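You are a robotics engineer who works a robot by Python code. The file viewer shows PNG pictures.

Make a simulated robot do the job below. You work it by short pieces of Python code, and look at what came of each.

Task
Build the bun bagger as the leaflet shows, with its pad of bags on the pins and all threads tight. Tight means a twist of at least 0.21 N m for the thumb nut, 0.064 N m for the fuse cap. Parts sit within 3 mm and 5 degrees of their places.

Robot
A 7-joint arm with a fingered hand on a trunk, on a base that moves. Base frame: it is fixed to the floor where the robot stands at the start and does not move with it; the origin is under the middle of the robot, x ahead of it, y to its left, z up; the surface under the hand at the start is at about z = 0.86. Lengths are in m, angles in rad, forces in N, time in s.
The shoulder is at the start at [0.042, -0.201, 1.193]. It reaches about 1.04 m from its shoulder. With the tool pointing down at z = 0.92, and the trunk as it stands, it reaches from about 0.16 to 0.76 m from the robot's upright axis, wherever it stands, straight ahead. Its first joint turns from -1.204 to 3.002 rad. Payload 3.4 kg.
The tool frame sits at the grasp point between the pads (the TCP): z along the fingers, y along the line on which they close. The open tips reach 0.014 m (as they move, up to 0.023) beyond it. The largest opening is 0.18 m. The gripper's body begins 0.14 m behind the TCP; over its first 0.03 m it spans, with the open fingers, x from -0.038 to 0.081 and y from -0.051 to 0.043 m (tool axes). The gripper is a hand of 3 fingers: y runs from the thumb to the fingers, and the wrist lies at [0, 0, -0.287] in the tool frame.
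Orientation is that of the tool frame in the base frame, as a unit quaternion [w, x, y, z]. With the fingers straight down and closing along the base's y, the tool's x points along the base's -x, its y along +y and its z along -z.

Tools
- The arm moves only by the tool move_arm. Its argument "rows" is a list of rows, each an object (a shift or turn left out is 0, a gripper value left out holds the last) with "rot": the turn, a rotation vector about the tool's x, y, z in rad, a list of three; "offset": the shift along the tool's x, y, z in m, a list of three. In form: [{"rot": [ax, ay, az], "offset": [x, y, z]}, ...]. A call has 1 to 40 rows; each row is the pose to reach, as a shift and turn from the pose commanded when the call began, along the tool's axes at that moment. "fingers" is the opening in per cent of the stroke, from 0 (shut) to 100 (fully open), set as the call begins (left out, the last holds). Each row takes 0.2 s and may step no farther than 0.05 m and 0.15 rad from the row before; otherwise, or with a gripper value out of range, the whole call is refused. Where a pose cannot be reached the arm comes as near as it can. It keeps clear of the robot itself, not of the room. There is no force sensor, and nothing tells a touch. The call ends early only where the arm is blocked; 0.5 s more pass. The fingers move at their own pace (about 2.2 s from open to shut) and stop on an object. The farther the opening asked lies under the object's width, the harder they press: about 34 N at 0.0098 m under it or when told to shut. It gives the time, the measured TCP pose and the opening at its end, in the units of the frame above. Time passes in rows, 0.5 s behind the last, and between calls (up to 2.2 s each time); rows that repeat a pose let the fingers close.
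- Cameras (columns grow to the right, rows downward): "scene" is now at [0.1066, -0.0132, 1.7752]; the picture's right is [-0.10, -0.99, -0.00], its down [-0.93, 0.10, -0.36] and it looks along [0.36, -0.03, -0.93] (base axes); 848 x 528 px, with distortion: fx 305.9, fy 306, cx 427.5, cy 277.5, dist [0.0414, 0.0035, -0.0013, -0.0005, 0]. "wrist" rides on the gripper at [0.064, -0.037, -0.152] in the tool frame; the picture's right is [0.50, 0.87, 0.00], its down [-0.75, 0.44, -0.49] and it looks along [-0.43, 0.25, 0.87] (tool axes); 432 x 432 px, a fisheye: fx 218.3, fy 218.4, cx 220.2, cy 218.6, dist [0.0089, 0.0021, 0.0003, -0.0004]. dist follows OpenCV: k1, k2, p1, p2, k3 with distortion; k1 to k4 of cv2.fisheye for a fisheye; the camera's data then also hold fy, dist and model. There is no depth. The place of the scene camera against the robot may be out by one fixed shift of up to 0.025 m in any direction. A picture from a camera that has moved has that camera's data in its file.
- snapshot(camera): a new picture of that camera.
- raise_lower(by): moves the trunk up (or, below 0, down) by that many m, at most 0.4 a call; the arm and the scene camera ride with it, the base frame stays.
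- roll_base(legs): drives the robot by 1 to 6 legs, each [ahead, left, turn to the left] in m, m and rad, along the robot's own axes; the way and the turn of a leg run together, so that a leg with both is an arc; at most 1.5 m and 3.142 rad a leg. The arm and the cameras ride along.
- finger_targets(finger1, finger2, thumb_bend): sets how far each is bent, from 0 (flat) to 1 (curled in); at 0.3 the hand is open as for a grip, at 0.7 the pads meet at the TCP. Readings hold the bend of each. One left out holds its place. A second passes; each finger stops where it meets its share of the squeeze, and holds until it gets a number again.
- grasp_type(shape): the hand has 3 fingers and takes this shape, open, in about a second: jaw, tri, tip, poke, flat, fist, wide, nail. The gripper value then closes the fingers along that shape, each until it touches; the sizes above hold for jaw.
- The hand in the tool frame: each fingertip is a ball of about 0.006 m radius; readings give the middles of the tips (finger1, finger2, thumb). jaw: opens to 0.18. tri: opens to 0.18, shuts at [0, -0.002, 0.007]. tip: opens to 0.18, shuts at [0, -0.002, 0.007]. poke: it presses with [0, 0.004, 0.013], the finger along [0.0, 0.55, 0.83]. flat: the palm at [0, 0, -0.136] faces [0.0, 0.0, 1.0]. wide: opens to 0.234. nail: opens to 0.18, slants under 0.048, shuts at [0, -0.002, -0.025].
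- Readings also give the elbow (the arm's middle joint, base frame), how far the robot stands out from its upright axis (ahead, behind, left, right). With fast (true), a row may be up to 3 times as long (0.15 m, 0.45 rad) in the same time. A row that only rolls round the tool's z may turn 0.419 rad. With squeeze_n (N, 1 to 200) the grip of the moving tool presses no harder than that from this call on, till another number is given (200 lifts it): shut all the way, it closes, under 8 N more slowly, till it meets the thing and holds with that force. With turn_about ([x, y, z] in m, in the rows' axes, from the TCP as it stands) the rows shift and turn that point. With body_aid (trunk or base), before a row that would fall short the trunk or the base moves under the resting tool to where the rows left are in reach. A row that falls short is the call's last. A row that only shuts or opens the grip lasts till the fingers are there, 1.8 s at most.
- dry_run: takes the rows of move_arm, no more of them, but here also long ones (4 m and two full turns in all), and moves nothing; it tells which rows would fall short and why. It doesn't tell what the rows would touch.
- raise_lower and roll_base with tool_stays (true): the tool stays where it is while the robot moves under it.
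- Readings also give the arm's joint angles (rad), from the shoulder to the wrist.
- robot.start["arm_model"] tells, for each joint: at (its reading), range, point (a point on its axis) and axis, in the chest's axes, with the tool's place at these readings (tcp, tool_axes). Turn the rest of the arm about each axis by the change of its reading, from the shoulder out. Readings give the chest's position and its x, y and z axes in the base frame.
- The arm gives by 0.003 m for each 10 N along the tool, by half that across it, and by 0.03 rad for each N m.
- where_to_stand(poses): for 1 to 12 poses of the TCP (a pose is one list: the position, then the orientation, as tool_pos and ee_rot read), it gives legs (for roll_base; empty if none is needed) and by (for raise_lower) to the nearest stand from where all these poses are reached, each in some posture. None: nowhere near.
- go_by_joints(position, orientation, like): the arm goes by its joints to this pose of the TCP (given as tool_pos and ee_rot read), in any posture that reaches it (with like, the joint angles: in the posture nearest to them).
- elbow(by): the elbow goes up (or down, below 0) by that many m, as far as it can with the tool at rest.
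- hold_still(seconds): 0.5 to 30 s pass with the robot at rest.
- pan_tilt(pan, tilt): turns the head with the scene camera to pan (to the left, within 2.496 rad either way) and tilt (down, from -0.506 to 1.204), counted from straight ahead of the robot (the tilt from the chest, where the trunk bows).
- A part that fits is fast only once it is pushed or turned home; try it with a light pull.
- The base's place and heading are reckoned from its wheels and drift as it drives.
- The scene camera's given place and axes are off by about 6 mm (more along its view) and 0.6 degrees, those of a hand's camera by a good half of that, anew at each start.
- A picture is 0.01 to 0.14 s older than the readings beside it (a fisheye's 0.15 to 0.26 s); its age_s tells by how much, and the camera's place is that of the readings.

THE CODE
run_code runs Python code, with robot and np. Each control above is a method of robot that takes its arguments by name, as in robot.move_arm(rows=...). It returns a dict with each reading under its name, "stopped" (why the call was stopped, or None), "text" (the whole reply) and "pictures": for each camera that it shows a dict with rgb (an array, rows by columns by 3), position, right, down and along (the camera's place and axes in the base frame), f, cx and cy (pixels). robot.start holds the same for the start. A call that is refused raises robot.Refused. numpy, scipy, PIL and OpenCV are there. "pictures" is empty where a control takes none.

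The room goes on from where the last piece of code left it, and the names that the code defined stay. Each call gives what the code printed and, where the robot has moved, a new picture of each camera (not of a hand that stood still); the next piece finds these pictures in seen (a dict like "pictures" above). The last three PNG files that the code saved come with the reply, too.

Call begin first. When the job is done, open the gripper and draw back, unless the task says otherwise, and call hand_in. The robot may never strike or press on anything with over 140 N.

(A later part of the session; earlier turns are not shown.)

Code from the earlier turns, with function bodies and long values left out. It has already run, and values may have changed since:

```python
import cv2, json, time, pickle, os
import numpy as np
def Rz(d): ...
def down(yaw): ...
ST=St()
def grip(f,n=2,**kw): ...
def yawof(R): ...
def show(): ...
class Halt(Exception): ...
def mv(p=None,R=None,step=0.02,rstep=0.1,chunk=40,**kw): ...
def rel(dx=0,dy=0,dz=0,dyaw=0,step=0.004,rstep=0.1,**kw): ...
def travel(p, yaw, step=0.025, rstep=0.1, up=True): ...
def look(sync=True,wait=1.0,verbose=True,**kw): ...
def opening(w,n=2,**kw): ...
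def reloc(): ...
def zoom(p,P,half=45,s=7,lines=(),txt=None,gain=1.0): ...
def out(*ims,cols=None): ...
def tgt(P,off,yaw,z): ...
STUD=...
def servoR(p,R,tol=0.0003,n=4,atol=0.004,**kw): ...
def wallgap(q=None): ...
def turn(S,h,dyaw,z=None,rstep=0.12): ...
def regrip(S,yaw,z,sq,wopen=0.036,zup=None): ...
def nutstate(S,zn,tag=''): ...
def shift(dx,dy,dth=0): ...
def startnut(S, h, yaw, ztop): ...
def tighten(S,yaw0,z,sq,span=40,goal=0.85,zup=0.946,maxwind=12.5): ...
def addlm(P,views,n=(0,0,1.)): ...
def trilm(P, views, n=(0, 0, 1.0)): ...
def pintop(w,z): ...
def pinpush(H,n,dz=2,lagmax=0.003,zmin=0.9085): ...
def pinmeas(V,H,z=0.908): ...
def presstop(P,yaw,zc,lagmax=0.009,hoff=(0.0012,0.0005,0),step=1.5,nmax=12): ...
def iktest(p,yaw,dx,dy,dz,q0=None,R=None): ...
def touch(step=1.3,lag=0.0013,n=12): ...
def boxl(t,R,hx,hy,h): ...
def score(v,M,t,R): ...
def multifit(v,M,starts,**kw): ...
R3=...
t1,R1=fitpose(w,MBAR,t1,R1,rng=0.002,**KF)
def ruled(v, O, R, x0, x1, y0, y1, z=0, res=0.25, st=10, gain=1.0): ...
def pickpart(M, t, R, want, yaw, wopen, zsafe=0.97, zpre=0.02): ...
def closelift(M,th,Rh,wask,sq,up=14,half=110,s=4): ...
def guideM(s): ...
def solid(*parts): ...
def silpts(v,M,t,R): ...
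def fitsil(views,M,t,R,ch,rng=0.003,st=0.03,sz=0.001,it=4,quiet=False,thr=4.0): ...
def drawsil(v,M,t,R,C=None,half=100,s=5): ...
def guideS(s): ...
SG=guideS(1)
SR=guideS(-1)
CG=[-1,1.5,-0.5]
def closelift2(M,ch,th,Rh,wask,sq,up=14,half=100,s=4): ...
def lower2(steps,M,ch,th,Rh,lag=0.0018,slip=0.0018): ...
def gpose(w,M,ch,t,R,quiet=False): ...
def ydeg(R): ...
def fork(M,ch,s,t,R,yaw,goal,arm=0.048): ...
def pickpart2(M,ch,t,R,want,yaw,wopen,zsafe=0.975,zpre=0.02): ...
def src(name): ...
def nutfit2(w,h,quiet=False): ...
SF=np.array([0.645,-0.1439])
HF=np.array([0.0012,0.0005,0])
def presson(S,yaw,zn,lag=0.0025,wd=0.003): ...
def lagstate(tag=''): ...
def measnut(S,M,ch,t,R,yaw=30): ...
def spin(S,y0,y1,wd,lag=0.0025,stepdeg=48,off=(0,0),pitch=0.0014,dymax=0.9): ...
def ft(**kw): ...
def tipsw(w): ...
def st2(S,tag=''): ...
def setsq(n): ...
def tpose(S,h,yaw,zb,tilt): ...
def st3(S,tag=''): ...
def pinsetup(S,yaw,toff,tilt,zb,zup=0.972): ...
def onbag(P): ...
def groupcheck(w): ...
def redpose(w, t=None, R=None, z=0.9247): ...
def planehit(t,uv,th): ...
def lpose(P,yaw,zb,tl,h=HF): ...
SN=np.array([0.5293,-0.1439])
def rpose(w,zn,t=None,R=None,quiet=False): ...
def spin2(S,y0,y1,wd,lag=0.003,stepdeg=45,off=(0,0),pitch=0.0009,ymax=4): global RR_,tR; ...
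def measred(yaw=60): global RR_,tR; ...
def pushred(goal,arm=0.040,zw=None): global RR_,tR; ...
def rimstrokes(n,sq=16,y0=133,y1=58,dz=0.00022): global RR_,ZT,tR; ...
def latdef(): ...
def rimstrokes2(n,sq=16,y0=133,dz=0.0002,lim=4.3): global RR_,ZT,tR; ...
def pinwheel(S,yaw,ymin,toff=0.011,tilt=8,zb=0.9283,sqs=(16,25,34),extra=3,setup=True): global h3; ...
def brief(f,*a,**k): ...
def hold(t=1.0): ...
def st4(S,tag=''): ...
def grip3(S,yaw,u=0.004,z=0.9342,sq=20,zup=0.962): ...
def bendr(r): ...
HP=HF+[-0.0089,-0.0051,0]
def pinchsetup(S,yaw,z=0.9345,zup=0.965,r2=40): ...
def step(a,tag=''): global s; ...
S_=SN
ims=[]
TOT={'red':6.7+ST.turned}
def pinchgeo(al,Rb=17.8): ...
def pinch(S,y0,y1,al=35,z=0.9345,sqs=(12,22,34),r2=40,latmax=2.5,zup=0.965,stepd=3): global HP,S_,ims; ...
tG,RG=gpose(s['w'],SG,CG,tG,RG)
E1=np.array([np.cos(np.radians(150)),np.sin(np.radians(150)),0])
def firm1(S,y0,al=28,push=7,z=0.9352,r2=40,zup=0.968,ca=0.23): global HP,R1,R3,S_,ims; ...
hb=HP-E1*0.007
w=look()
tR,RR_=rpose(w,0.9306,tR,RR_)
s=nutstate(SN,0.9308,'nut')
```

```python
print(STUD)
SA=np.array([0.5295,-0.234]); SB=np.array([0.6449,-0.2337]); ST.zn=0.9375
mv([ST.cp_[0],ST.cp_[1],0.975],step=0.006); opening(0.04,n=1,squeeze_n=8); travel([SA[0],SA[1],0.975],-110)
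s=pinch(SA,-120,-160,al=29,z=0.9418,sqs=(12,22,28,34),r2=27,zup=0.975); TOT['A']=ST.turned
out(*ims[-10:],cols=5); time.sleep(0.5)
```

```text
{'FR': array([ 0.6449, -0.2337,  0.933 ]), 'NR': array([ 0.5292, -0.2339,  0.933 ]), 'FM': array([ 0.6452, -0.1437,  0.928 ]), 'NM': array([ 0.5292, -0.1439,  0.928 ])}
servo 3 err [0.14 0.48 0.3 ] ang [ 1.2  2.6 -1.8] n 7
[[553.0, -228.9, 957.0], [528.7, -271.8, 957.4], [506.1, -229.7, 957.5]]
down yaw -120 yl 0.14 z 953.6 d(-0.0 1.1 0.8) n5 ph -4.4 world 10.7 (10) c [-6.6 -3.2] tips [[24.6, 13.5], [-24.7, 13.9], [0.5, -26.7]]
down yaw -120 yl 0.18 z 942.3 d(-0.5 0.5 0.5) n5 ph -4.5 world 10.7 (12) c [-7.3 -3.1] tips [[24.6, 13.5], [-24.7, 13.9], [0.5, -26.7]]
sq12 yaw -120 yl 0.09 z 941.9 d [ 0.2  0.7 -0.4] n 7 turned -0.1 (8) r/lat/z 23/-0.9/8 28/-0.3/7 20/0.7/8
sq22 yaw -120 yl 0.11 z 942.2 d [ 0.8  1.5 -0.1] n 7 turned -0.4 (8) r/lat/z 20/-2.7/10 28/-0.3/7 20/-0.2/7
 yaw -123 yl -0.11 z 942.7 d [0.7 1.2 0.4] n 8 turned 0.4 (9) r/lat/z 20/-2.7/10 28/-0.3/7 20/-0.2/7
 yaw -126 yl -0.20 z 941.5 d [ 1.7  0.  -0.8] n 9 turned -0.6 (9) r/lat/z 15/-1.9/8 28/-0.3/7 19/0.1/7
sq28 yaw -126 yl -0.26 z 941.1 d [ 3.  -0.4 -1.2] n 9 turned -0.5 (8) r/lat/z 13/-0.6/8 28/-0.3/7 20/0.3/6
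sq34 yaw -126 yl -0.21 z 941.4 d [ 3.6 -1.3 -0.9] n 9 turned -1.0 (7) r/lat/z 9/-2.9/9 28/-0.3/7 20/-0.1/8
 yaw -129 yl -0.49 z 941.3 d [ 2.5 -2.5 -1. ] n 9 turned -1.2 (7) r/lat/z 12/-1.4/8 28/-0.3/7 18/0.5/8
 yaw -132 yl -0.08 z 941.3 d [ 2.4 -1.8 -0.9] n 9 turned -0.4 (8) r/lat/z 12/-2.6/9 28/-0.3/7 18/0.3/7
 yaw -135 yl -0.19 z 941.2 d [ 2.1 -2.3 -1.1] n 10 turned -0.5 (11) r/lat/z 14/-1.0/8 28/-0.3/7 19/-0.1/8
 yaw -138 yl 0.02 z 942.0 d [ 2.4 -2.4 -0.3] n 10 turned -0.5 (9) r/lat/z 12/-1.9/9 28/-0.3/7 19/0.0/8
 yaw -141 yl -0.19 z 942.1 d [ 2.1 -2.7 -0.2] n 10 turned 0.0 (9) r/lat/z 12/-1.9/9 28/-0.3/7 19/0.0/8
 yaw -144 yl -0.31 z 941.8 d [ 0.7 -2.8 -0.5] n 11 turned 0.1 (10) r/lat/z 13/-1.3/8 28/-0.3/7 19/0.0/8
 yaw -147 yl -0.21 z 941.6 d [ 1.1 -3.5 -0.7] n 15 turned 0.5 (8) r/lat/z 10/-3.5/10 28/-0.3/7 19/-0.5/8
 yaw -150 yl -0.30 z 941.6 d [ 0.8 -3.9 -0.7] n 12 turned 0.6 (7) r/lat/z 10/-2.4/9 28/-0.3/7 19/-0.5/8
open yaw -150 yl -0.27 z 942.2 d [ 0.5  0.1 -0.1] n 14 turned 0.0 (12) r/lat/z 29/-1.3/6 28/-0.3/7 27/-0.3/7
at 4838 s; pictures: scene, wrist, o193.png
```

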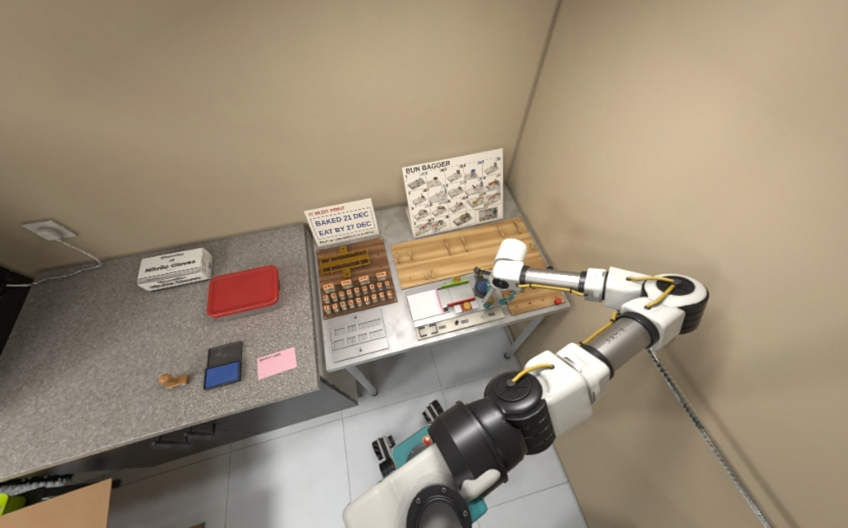

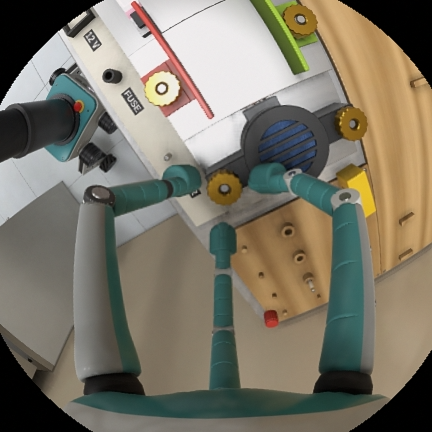

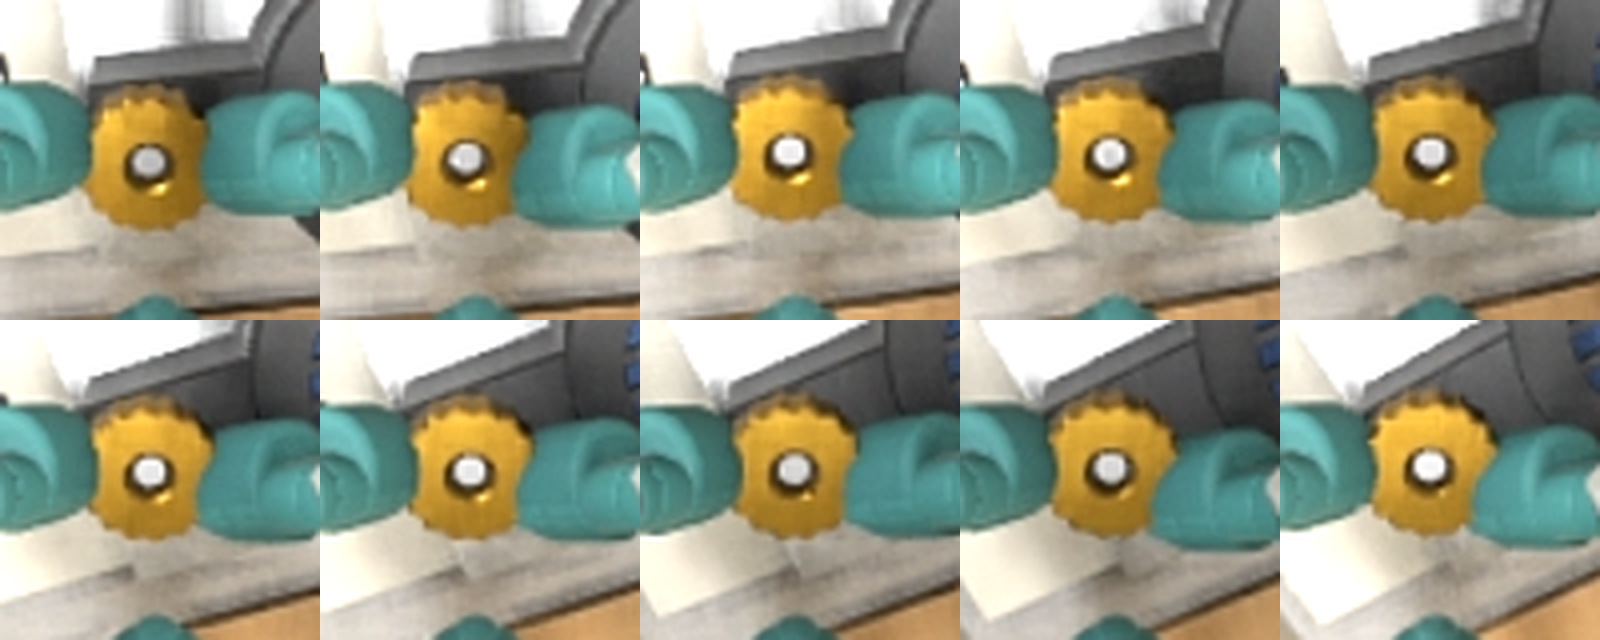

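```python
def jaw3(S,yaw,u=0.001,z=0.9335,sq=30,zup=0.975,n=6,stepd=4):
    global ims
    w=look(verbose=False); mv([ST.cp_[0],ST.cp_[1],max(zup,ST.cp_[2])],step=0.005); opening(0.035,n=1,squeeze_n=8); travel([S[0],S[1],zup],yaw+6); turn(S,HF,-6)
    hu=HF+[0,0.008,0]; w=servoR(tgt(S,hu,yaw,0.957),down(yaw),tol=0.0004,n=3,atol=0.03)
    for zz in (0.945,z):
        mv(tgt(S,hu,yaw,zz),yaw,step=0.003); s=st2(S,'down')
        if np.abs(s['d']).max()>2.5: raise Halt('lag')
    ST.d0=s['d'].copy(); ST.wp=(s['ph']+s['y'])%22.5; ST.turned=0
    opening(0.028,n=1); mv(tgt(S,HF+[0,0.004,0],yaw,z),yaw,step=0.002); opening(0.022,n=1); hu=HF+[0,u,0]; mv(tgt(S,hu,yaw,z),yaw,step=0.002); grip(0,n=1,squeeze_n=8); hold(1); s=st4(S,'sq8')
    ims=[zoom(s['t'],[0,0.002,-0.004],half=44,s=4,gain=1.4)]
    mv(ST.cp_-np.r_[(s['d']-ST.d0)[:2],0]/1000*0.5,step=0.002); hu=Rz(-yaw)@(np.r_[S[:2],0]-np.r_[ST.cp_[:2],0])
    for q in (18,sq):
        grip(0,n=1,squeeze_n=q); hold(1.2); s=st4(S,'sq%d'%q); ims.append(zoom(s['t'],[0,0.002,-0.004],half=44,s=4,gain=1.4))
        if np.abs(latdef()).max()>4: return hu,s
    t0_=ST.turned
    for k in range(n):
        turn(S,hu,-stepd); s=st4(S); ims.append(zoom(s['t'],[0,0.002,-0.004],half=44,s=4,gain=1.4))
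        if np.abs(latdef()).max()>6 or s['dy']>1.0: break
    return hu,s
def release3(S,back=0):
    if back: turn(S,Rz(-ST.yaw)@(np.r_[S[:2],0]-np.r_[ST.cp_[:2],0]),back)
    setsq(8); opening(0.027,n=1); mv(tgt(S,HF+[0,0.005,0],ST.yaw,ST.cp_[2]+0.001),ST.yaw,step=0.002); opening(0.034,n=1); mv(tgt(S,HF+[0,0.008,0],ST.yaw,ST.cp_[2]),ST.yaw,step=0.002); s=st4(S,'open'); mv([ST.cp_[0],ST.cp_[1],0.968],step=0.005); return s
ST.zn=0.9308
hu,s=jaw3(SN,-86)
out(*ims,cols=5); time.sleep(0.5)
```

```text
servo 1 err [ 0.05 -0.22 -0.43] ang [-4.9  0.4 -0.6] n 16
down yaw -86 yl 0.04 z 944.9 d(-0.3 -0.1 -0.1) n16 ph 8.7 world 12.8 (4) c [2.  9.1] tips [[20.9, 11.6], [-20.1, 11.8], [0.7, -24.6]]
down yaw -86 yl -0.08 z 933.1 d(-0.3 -0.3 -0.4) n15 ph 8.0 world 11.9 (5) c [1.4 9. ] tips [[20.9, 11.6], [-19.8, 10.6], [0.7, -24.6]]
sq8 yaw -86 yl -0.19 z 932.1 d [-1.6 -0.4 -0.9] n 13 turned -0.3 (5) r/lat/z 18/2.4/7 18/-5.5/6 14/0.8/5
sq18 yaw -86 yl -0.08 z 931.9 d [-2.4 -0.9 -1.2] n 13 turned 0.7 (7) r/lat/z 18/2.5/7 17/-5.3/6 14/-0.3/5
at 4863 s; pictures: scene, wrist, o194.png
```

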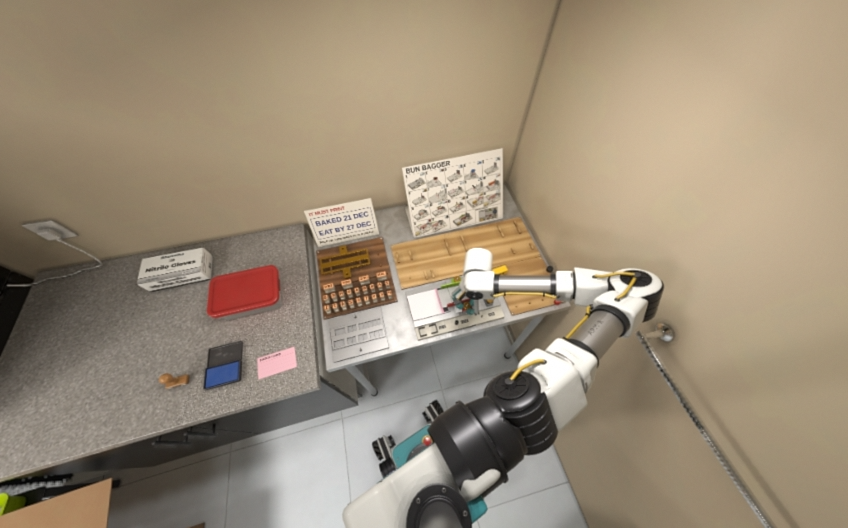

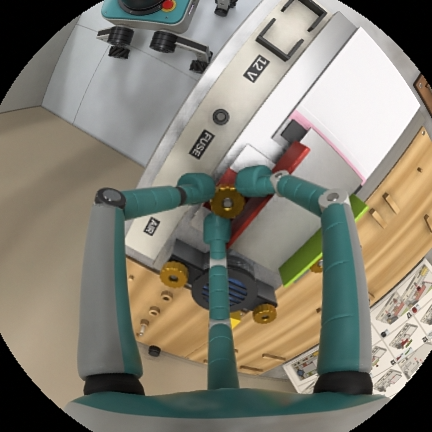

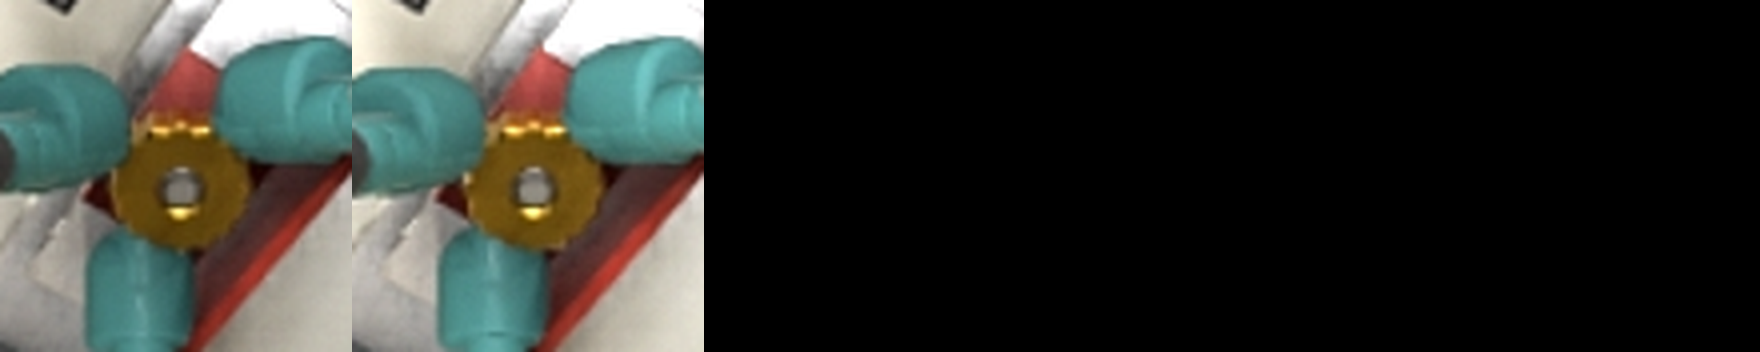

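```python
s=release3(SN); w=look(); tR,RR_=rpose(w,0.9306,tR,RR_)
mv([ST.cp_[0],ST.cp_[1],0.98],step=0.006); opening(0.012,n=1,squeeze_n=30); travel([SA[0]-0.025,SA[1]-0.095,0.98],-180); ft(thumb_bend=0.3); hold(1.0); print(ST.tips.round(4),wallgap())
w=servoR([SA[0]-0.0245,SA[1]-0.0955,0.965],down(-180),tol=0.0006,n=2,atol=0.03); print((tipsw(w)*1000).round(1).tolist())
mv([ST.cp_[0],ST.cp_[1],0.9405],step=0.003); CAL=[]
for k in range(18):
    w=look(sync=False,verbose=False,wait=0.7); d=(w['tp']-ST.cp_)*1000; dy=(yawof(w['tR'])-yawof(ST.cR_)+180)%360-180; dyr=(yawof(ST.R)-yawof(ST.cR_)+180)%360-180
    print('x %.1f'%(ST.cp_[0]*1000),d.round(1),'yl %.2f read %.2f'%(dy,dyr),'q',ST.q.round(3),(ST.tips[2]*1000).round(1),w['nl']); CAL.append((ST.cp_[0],d,dy))
    if d[0]<-3.6 or abs(dy)>3.5: break
    rel(dx=1.0,step=0.001)
out(zoom(w,[SA[0],SA[1],0.935],half=50,s=6,gain=1.3)); time.sleep(0.4)
rel(dx=-12,step=0.002); w=look(sync=False,verbose=False); print('off',((w['tp']-ST.cp_)*1000).round(1),(yawof(w['tR'])-yawof(ST.cR_)+180)%360-180)
```

```text
open yaw -86 yl -0.04 z 933.4 d [ 0.5  0.3 -0.7] n 16 turned -1.2 (5) r/lat/z 23/0.6/7 23/-2.0/7 22/0.8/7
vis [ 521.3  -143.89  966.72] yaw -85.98 tilt [-0.1  3. ] n 14 | vis-cmd [ 0.57 -0.59 -1.28] vis-cam [ 0.4  0.5 -0.9] w 0.0341
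sil [ 528.45 -143.31  917.93] yaw -0.09 lean [-0.04 -0.01] n 50 med 0.17 sd [0.23 0.2  0.16] [0.15 0.14 0.37]
[[ 0.012   0.0063  0.0077]
 [-0.0115  0.0062  0.0067]
 [-0.0005 -0.0969  0.0071]] (np.float64(0.044338604107212576), 'elbow')
servo 2 err [ 0.61  0.07 -0.07] ang [10.8 -0.  -2.6] n 18
[[516.4, -335.9, 957.4], [492.9, -335.9, 958.4], [503.6, -232.8, 956.9]]
x 504.4 [-0.4  0.3  0.8] yl 0.03 read 0.17 q [ 0.86   1.794 -1.415  2.121  1.388 -1.04   2.239] [ -0.5 -96.9   7.1] 12
x 505.4 [0.2 0.1 0.4] yl -0.06 read 0.17 q [ 0.86   1.791 -1.414  2.115  1.388 -1.042  2.238] [ -0.5 -96.9   7.1] 13
x 506.4 [-0.2  0.3  0. ] yl -0.07 read 0.17 q [ 0.86   1.789 -1.414  2.114  1.388 -1.042  2.239] [ -0.5 -96.9   7.1] 13
x 507.4 [ 0.4  0.5 -0.3] yl -0.01 read 0.17 q [ 0.86   1.785 -1.412  2.11   1.388 -1.044  2.238] [ -0.5 -96.9   7.1] 13
x 508.4 [ 0.1  0.7 -0.4] yl -0.01 read 0.17 q [ 0.86   1.784 -1.41   2.108  1.389 -1.045  2.238] [ -0.5 -96.9   7.1] 13
x 509.4 [0.5 0.8 0.2] yl -0.03 read 0.17 q [ 0.862  1.78  -1.408  2.105  1.391 -1.049  2.236] [ -0.5 -96.9   7.1] 13
x 510.4 [-0.1  1.1 -0.2] yl 0.03 read 0.29 q [ 0.862  1.778 -1.408  2.103  1.391 -1.049  2.236] [  0.  -96.    6.3] 14
x 511.4 [-0.2  0.9 -0.5] yl 0.20 read 0.40 q [ 0.862  1.777 -1.407  2.1    1.393 -1.051  2.231] [ -0.1 -95.4   7.1] 12
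x 512.4 [-0.4  0.5  0. ] yl 0.38 read 0.52 q [ 0.862  1.775 -1.405  2.098  1.393 -1.052  2.225] [ -0.5 -97.2   8.7] 13
x 513.4 [-1.   0.5 -0.4] yl 0.50 read 0.63 q [ 0.862  1.773 -1.405  2.094  1.395 -1.052  2.222] [ -0.5 -97.2   8.7] 12
x 514.4 [-1.4  0.3 -0.1] yl 0.75 read 0.87 q [ 0.862  1.772 -1.401  2.093  1.396 -1.056  2.218] [ -0.5 -97.2   8.7] 12
x 515.4 [-2.   0.1 -0.5] yl 0.86 read 0.87 q [ 0.862  1.77  -1.401  2.089  1.398 -1.056  2.213] [  0.  -98.6   7.4] 10
x 516.4 [-2.9  0.5 -0.6] yl 0.92 read 0.98 q [ 0.862  1.768 -1.401  2.089  1.398 -1.056  2.211] [ -0.5 -97.2   8.7] 13
x 517.4 [-3.4  0.4 -0.1] yl 1.04 read 1.21 q [ 0.862  1.766 -1.4    2.087  1.398 -1.061  2.21 ] [ -0.5 -97.2   8.7] 14
x 518.4 [-3.5  0.3  0.2] yl 1.40 read 1.44 q [ 0.862  1.763 -1.398  2.084  1.4   -1.065  2.204] [ -0.5 -97.2   8.7] 9
x 519.4 [-4.2  0.2 -0.4] yl 1.54 read 1.55 q [ 0.862  1.763 -1.398  2.08   1.403 -1.063  2.199] [  1.1 -97.8   7.6] 8
off [ 0.6  0.6 -0.3] -0.037793654686907985
at 4908 s; pictures: scene, wrist, o195.png
```

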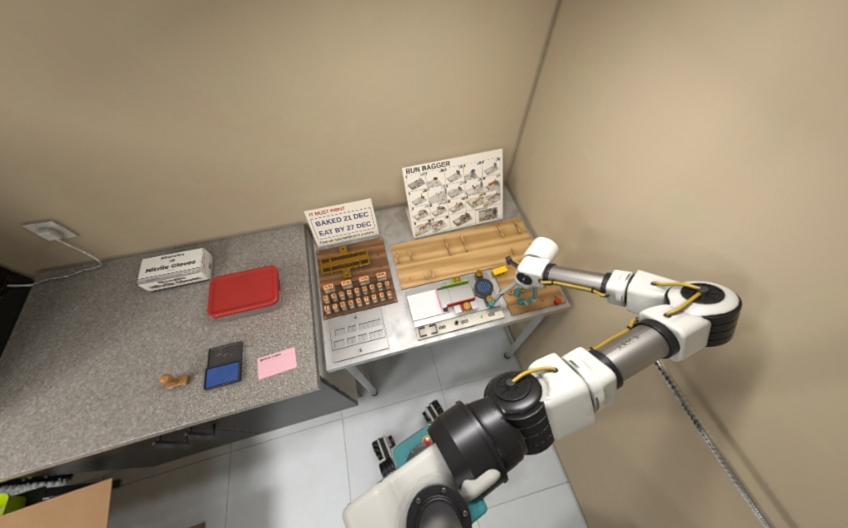

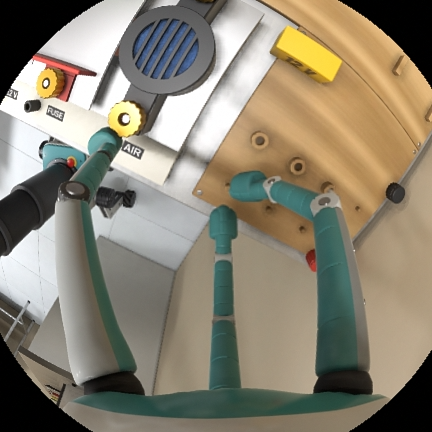

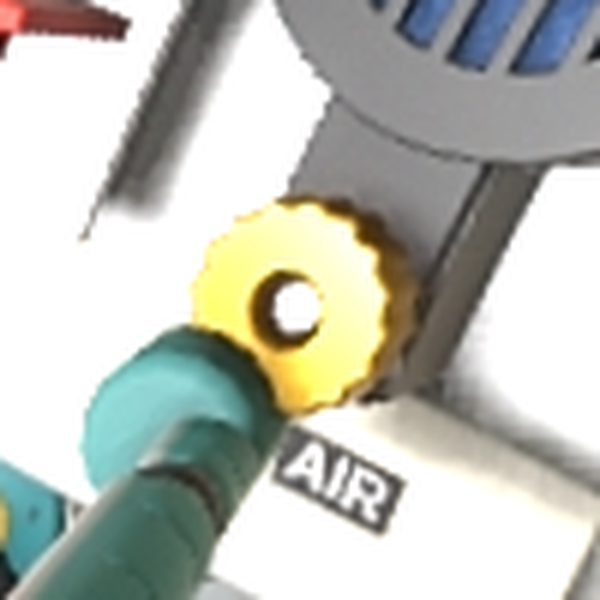

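```python
w=look(verbose=False); mv([ST.cp_[0],ST.cp_[1],0.978],step=0.006); opening(0.10,n=1,squeeze_n=16); hold(1); travel([SA[0]+0.033,SA[1],0.978],-90)
w=servoR(tgt(SA+[0.033,0],HF,-90,0.966),down(-90),tol=0.0006,n=2,atol=0.03); print((tipsw(w)*1000).round(1).tolist())
mv([ST.cp_[0],ST.cp_[1],0.9415],step=0.003); w=look(sync=False,verbose=False); d0=(w['tp']-ST.cp_)*1000; print(d0)
def lagrow(tag):
    w=look(sync=False,verbose=False,wait=0.9); d=(w['tp']-ST.cp_)*1000-d0; print(tag,d.round(1),'r',(np.linalg.norm(ST.tips[:,:2],axis=1)*1000).round(1),'z',(ST.tips[:,2]*1000).round(1),w['nl']); return np.linalg.norm(d[:2])
for wd in (0.088,0.082,0.076,0.068,0.058,0.045):
    opening(wd,n=1); L=lagrow('jaw w%.3f'%wd)
    if L>8: break
opening(0.10,n=1); hold(0.5); lagrow('open')
ft(thumb_bend=0.58); lagrow('ft16'); ft(thumb_bend=0.47); lagrow('open')
```

```text
servo 2 err [ 0.63 -0.34  0.51] ang [-4.7  1.8  2.9] n 11
[[589.4, -184.5, 957.7], [588.9, -281.3, 958.3], [504.4, -232.1, 958.5]]
[ 0.3215 -0.8718  1.5991]
jaw w0.088 [-0.2  0.   0.1] r [50.6 49.6 51.7] z [7.3 6.8 7.1] 10
jaw w0.082 [-1.   0.1  0. ] r [47.8 47.2 48.4] z [6.9 8.4 7.1] 11
jaw w0.076 [-2.9  0.1 -0.3] r [45.8 43.5 47.7] z [7.1 7.  6.6] 11
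jaw w0.068 [-2.7  1.5 -0.4] r [40.1 40.4 42.7] z [7.5 7.1 8.3] 11
jaw w0.058 [-6.1  1.2 -0.5] r [34.9 34.  38.7] z [7.1 7.1 7.5] 11
jaw w0.045 [-5.2  2.  -0.2] r [28.6 28.5 40.5] z [7.5 7.5 9.3] 11
open [-0.2  0.3 -0.2] r [56.3 56.8 57.6] z [8.5 7.6 7.6] 10
ft16 [-4.2  0.3 -0.7] r [56.3 56.8 44.9] z [8.5 7.6 8. ] 11
open [-0.3  0.2 -0.1] r [56.3 56.8 58.2] z [8.5 7.6 6.9] 11
at 4947 s; pictures: scene, wrist
```

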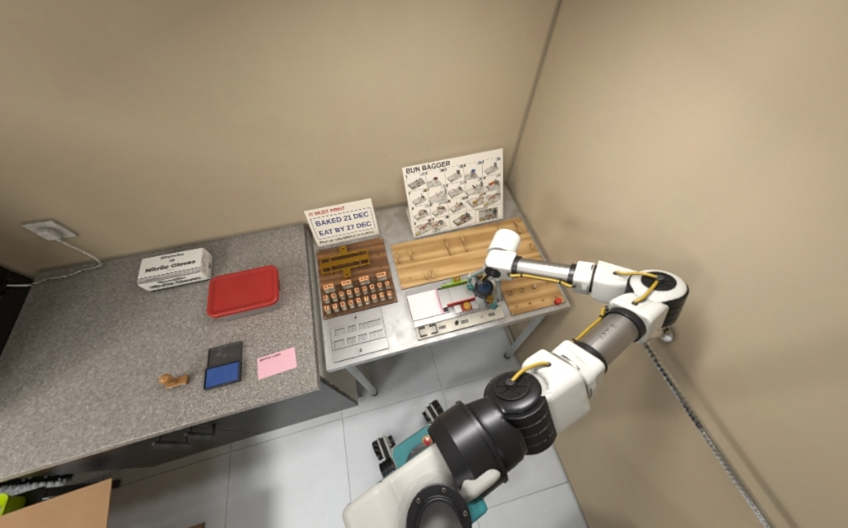

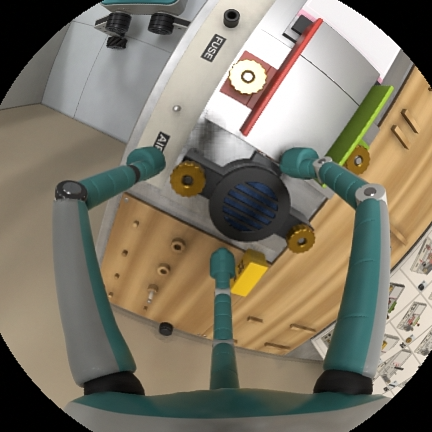

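```python
look()
import inspect
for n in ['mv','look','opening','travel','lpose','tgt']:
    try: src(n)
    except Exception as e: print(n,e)
```

```text
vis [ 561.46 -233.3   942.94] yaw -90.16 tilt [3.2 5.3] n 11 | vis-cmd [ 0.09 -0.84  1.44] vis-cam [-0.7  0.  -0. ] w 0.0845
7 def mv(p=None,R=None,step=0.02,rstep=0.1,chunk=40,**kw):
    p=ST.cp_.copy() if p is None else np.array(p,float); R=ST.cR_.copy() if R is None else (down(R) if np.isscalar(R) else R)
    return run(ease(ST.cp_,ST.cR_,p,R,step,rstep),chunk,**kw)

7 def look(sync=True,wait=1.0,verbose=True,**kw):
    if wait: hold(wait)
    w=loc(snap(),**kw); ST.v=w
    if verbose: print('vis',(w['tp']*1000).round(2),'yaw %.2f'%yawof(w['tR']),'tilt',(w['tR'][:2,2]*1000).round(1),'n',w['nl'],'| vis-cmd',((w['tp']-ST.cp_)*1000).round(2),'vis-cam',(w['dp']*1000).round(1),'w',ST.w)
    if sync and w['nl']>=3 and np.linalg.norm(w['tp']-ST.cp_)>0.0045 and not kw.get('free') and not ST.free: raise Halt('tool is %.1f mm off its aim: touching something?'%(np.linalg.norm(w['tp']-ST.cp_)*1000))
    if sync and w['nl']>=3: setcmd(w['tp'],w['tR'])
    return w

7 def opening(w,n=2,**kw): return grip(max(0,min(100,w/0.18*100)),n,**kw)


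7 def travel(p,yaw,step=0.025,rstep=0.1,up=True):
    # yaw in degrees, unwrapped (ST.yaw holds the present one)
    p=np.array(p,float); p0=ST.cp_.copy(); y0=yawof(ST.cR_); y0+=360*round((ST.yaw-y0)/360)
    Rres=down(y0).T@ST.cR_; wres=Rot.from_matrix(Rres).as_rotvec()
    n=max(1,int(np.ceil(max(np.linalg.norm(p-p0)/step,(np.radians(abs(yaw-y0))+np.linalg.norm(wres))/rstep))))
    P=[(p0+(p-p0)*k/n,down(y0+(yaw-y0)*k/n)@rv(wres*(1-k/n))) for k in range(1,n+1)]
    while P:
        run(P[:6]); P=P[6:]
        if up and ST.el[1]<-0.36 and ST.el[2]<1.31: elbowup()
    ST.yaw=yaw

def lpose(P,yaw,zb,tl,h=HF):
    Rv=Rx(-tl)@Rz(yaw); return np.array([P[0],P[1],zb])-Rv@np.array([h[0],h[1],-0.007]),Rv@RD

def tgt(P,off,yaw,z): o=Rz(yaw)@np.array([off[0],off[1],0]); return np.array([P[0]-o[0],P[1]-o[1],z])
at 4948 s; pictures: scene, wrist
```

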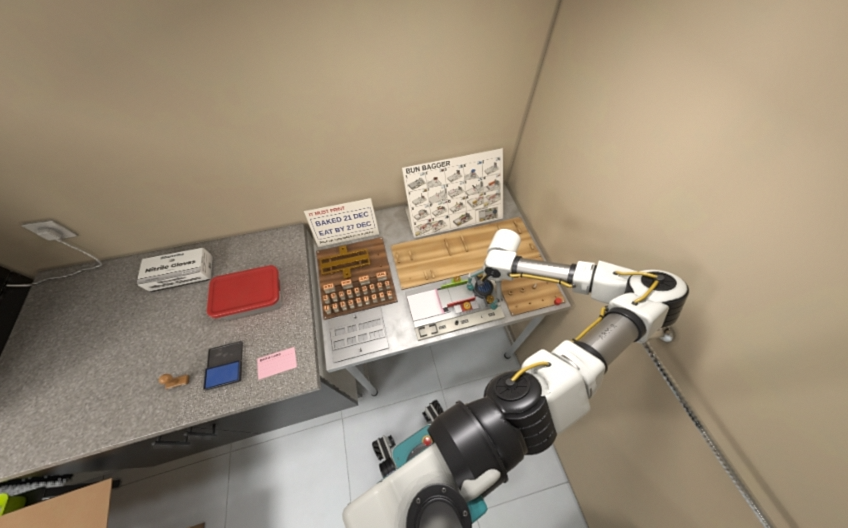

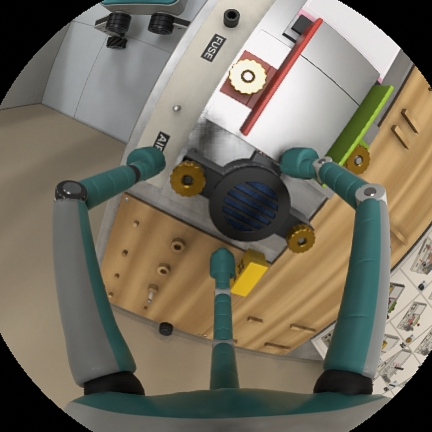

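View /workdir/panel14.png

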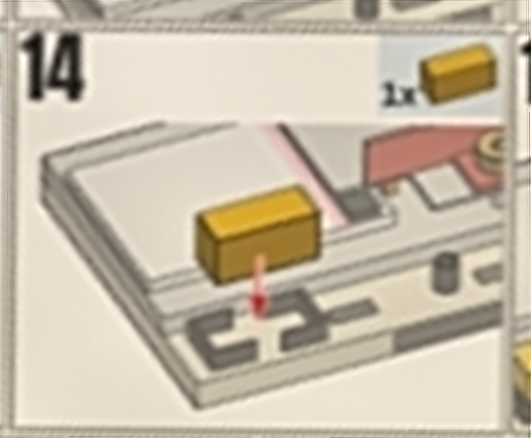

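View /workdir/panel15.png

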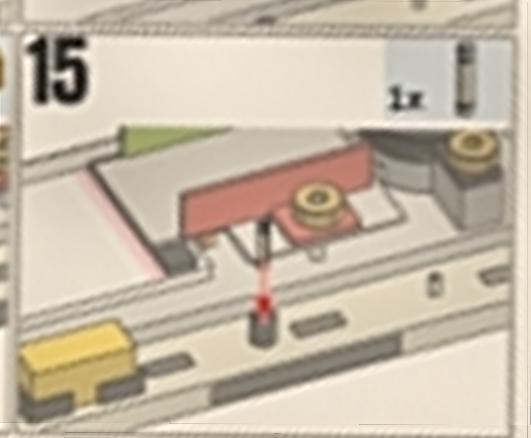

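View /workdir/panel16.png

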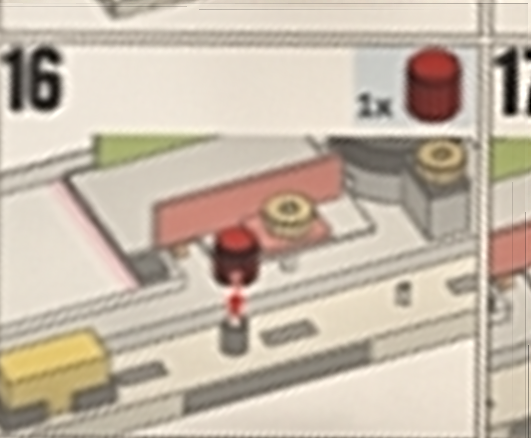

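View /workdir/panel17.png

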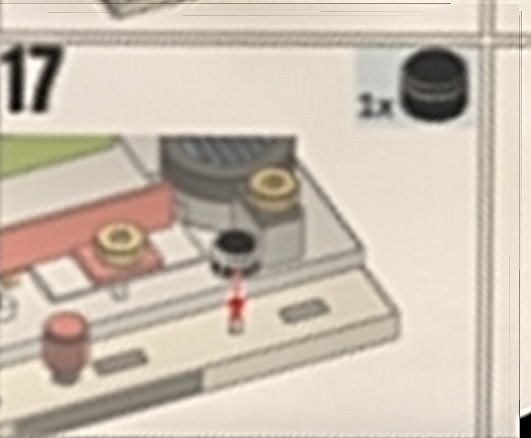

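```python
mv([ST.cp_[0],ST.cp_[1],0.98]); look()
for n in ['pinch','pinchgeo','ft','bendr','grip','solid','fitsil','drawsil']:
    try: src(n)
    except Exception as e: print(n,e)
```

```text
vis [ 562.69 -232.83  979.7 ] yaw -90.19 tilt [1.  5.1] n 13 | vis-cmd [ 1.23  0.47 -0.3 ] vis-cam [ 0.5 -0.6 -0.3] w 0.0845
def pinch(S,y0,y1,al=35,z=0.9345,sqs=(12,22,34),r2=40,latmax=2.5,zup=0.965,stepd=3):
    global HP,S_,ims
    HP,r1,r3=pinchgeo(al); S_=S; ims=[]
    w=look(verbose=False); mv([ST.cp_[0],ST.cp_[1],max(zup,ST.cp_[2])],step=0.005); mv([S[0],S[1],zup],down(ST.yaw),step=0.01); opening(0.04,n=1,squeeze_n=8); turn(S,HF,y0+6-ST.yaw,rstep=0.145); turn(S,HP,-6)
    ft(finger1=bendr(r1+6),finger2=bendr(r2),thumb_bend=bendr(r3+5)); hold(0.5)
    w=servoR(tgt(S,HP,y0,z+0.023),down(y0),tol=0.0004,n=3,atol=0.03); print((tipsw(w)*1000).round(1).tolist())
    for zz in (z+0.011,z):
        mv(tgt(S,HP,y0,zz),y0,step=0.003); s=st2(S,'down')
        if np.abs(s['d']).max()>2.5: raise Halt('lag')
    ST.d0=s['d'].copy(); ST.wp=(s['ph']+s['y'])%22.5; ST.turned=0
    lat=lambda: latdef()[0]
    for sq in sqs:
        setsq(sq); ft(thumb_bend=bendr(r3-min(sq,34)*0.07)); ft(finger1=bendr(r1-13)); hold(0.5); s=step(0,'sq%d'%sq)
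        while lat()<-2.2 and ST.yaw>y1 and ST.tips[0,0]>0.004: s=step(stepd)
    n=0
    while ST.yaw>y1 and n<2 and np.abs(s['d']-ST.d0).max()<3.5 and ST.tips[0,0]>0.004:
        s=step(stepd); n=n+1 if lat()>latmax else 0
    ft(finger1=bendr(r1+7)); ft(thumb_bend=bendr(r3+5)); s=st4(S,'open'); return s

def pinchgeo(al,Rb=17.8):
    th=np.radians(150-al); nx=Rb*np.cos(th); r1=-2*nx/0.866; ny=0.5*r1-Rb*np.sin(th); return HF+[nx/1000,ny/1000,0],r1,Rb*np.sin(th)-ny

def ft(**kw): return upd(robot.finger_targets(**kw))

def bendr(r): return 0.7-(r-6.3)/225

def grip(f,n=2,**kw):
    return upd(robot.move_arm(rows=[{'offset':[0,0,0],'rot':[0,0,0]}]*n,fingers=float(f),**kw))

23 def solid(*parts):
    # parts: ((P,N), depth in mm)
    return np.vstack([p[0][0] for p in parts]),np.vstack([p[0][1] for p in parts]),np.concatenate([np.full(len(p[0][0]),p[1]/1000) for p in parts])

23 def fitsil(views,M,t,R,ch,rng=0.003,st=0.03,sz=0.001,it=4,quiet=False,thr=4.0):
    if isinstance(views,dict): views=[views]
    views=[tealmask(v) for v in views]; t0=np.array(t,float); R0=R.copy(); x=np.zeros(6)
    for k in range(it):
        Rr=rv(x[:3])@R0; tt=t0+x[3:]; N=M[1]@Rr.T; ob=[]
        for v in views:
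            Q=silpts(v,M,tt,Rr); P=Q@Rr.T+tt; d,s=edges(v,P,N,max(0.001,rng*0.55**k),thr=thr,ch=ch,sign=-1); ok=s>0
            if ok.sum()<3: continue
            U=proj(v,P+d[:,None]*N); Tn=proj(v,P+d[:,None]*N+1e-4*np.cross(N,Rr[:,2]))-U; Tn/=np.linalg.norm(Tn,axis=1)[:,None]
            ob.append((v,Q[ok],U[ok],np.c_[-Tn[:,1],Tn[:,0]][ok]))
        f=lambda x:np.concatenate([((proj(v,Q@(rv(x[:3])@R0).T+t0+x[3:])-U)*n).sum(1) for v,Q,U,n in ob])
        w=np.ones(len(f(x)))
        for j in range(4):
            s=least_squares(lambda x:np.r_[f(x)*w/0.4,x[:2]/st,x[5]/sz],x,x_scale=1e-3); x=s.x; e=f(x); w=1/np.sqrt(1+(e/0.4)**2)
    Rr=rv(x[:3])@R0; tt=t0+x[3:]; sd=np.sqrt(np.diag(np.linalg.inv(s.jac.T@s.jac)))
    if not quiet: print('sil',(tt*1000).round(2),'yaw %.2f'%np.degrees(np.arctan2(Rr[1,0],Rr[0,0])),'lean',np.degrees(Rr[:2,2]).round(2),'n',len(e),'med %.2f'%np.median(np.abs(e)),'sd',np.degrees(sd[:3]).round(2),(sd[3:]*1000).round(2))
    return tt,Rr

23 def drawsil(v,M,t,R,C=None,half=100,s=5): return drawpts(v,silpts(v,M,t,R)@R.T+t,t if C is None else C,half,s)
at 4950 s; pictures: scene, wrist
```

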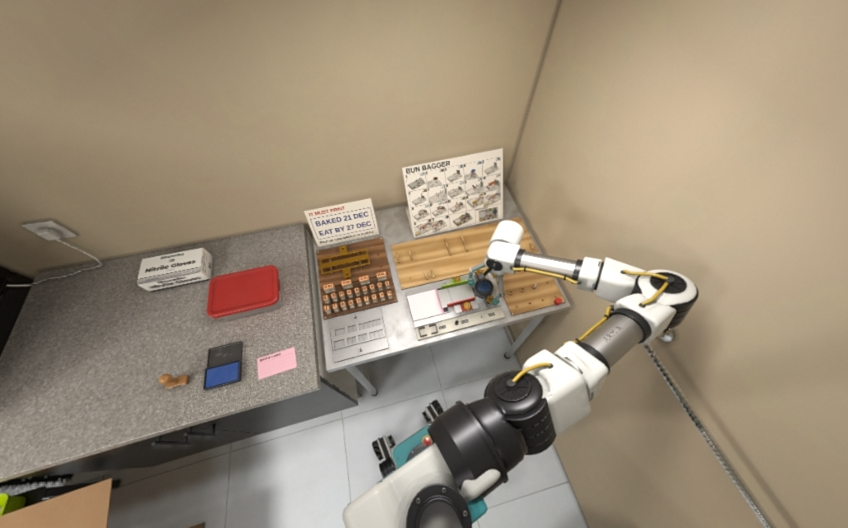

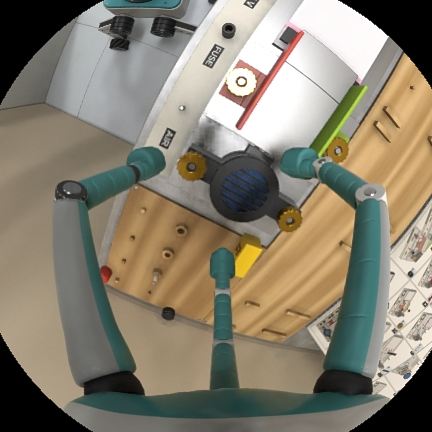

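View /workdir/final1.png

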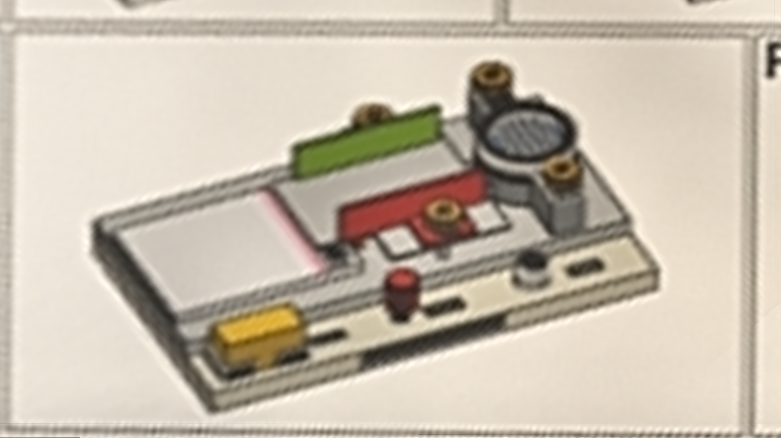

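View /workdir/final2.png

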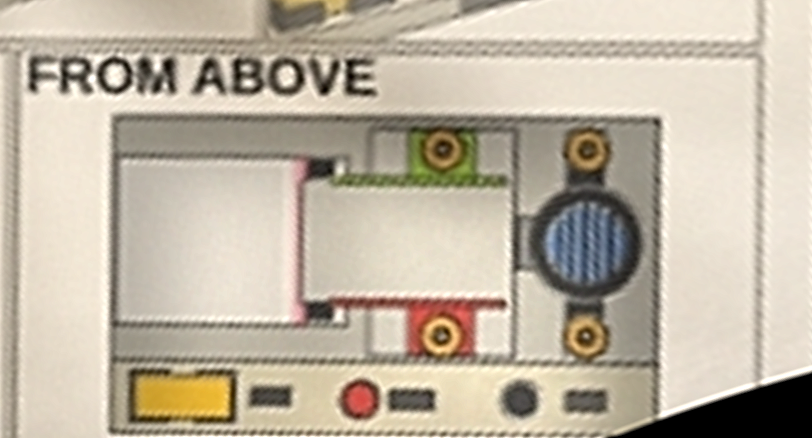

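```python
opening(0.09,n=2,squeeze_n=8); reloc()
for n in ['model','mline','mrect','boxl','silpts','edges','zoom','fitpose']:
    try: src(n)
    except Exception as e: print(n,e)
BT=[]
for p,yaw in (((0.656,-0.335,0.97),-90),((0.656,-0.335,0.97),-30),((0.656,-0.335,0.97),30)):
    travel(p,yaw); BT.append(look(wait=1.2))
out(*[zoom(v,np.array([0.656,-0.335,0.885]),70,4) for v in BT],cols=3); time.sleep(0.5)
```

```text
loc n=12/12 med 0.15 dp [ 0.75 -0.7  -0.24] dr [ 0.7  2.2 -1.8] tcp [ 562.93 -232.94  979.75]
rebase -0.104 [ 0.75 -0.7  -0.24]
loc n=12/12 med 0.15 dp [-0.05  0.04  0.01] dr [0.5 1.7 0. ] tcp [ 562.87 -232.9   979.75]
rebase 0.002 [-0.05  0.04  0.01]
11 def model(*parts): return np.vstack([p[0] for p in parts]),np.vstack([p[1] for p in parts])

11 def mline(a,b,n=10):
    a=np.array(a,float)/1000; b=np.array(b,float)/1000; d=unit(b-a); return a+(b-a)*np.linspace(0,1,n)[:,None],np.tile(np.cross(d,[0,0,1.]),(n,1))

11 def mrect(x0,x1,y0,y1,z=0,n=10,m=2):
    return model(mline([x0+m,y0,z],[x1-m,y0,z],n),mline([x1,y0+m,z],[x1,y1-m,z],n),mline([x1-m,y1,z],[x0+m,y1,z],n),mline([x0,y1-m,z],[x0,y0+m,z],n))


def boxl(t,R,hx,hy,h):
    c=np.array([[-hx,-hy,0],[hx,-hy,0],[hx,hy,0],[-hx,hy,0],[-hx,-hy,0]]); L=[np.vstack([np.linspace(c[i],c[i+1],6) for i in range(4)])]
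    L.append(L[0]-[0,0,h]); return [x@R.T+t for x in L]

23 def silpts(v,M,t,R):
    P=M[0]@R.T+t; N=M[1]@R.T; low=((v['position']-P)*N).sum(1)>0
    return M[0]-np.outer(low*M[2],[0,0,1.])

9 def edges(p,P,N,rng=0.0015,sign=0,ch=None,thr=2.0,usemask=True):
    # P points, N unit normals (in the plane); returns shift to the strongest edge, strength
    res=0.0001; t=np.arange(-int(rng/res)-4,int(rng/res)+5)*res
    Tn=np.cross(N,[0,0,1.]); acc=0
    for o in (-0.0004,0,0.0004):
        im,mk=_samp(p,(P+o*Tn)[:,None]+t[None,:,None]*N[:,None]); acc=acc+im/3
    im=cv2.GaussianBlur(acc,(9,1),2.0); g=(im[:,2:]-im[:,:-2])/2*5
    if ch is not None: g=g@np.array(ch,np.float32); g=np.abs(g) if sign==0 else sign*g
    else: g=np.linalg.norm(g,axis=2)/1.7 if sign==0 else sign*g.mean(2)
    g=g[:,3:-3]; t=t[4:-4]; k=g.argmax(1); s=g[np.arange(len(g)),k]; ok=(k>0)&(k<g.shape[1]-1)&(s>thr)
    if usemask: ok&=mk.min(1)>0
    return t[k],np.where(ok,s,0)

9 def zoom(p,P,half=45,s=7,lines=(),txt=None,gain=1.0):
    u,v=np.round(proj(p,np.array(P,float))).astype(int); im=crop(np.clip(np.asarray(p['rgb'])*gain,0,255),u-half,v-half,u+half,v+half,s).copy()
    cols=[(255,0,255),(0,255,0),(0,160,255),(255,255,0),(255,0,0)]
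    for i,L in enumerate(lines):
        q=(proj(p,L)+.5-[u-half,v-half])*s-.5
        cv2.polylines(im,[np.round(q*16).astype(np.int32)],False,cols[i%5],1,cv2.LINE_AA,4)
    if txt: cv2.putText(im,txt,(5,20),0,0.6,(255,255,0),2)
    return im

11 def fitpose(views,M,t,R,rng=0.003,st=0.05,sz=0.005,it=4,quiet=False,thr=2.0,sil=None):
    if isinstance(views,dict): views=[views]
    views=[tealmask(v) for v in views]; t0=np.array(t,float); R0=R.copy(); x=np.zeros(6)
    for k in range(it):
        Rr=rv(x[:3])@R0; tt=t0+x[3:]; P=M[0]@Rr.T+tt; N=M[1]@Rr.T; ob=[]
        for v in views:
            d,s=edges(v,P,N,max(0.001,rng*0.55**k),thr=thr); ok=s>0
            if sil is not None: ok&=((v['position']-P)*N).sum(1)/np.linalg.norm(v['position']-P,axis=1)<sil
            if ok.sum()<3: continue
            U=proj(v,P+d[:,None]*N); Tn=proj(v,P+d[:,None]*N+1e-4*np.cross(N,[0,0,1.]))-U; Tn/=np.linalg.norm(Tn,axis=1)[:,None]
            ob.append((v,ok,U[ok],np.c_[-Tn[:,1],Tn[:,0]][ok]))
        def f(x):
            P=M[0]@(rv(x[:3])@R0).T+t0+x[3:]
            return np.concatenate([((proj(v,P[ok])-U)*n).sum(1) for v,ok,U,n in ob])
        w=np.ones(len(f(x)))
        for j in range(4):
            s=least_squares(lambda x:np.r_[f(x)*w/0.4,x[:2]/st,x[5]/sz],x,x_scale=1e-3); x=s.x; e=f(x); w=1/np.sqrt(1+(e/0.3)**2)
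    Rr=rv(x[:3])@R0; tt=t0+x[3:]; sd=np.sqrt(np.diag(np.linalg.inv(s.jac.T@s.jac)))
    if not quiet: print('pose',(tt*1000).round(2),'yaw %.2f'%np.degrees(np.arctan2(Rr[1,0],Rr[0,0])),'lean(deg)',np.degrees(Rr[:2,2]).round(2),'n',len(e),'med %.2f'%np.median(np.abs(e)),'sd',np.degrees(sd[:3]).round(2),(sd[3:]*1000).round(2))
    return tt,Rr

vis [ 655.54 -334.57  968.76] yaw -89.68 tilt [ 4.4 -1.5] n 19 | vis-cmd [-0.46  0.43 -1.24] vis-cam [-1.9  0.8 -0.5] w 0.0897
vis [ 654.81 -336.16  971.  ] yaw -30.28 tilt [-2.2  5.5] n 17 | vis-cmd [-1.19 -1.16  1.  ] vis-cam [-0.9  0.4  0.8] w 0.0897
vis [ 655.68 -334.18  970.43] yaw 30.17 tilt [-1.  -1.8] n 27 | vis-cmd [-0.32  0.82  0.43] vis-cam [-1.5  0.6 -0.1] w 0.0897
at 4963 s; pictures: scene, wrist, o196.png
```

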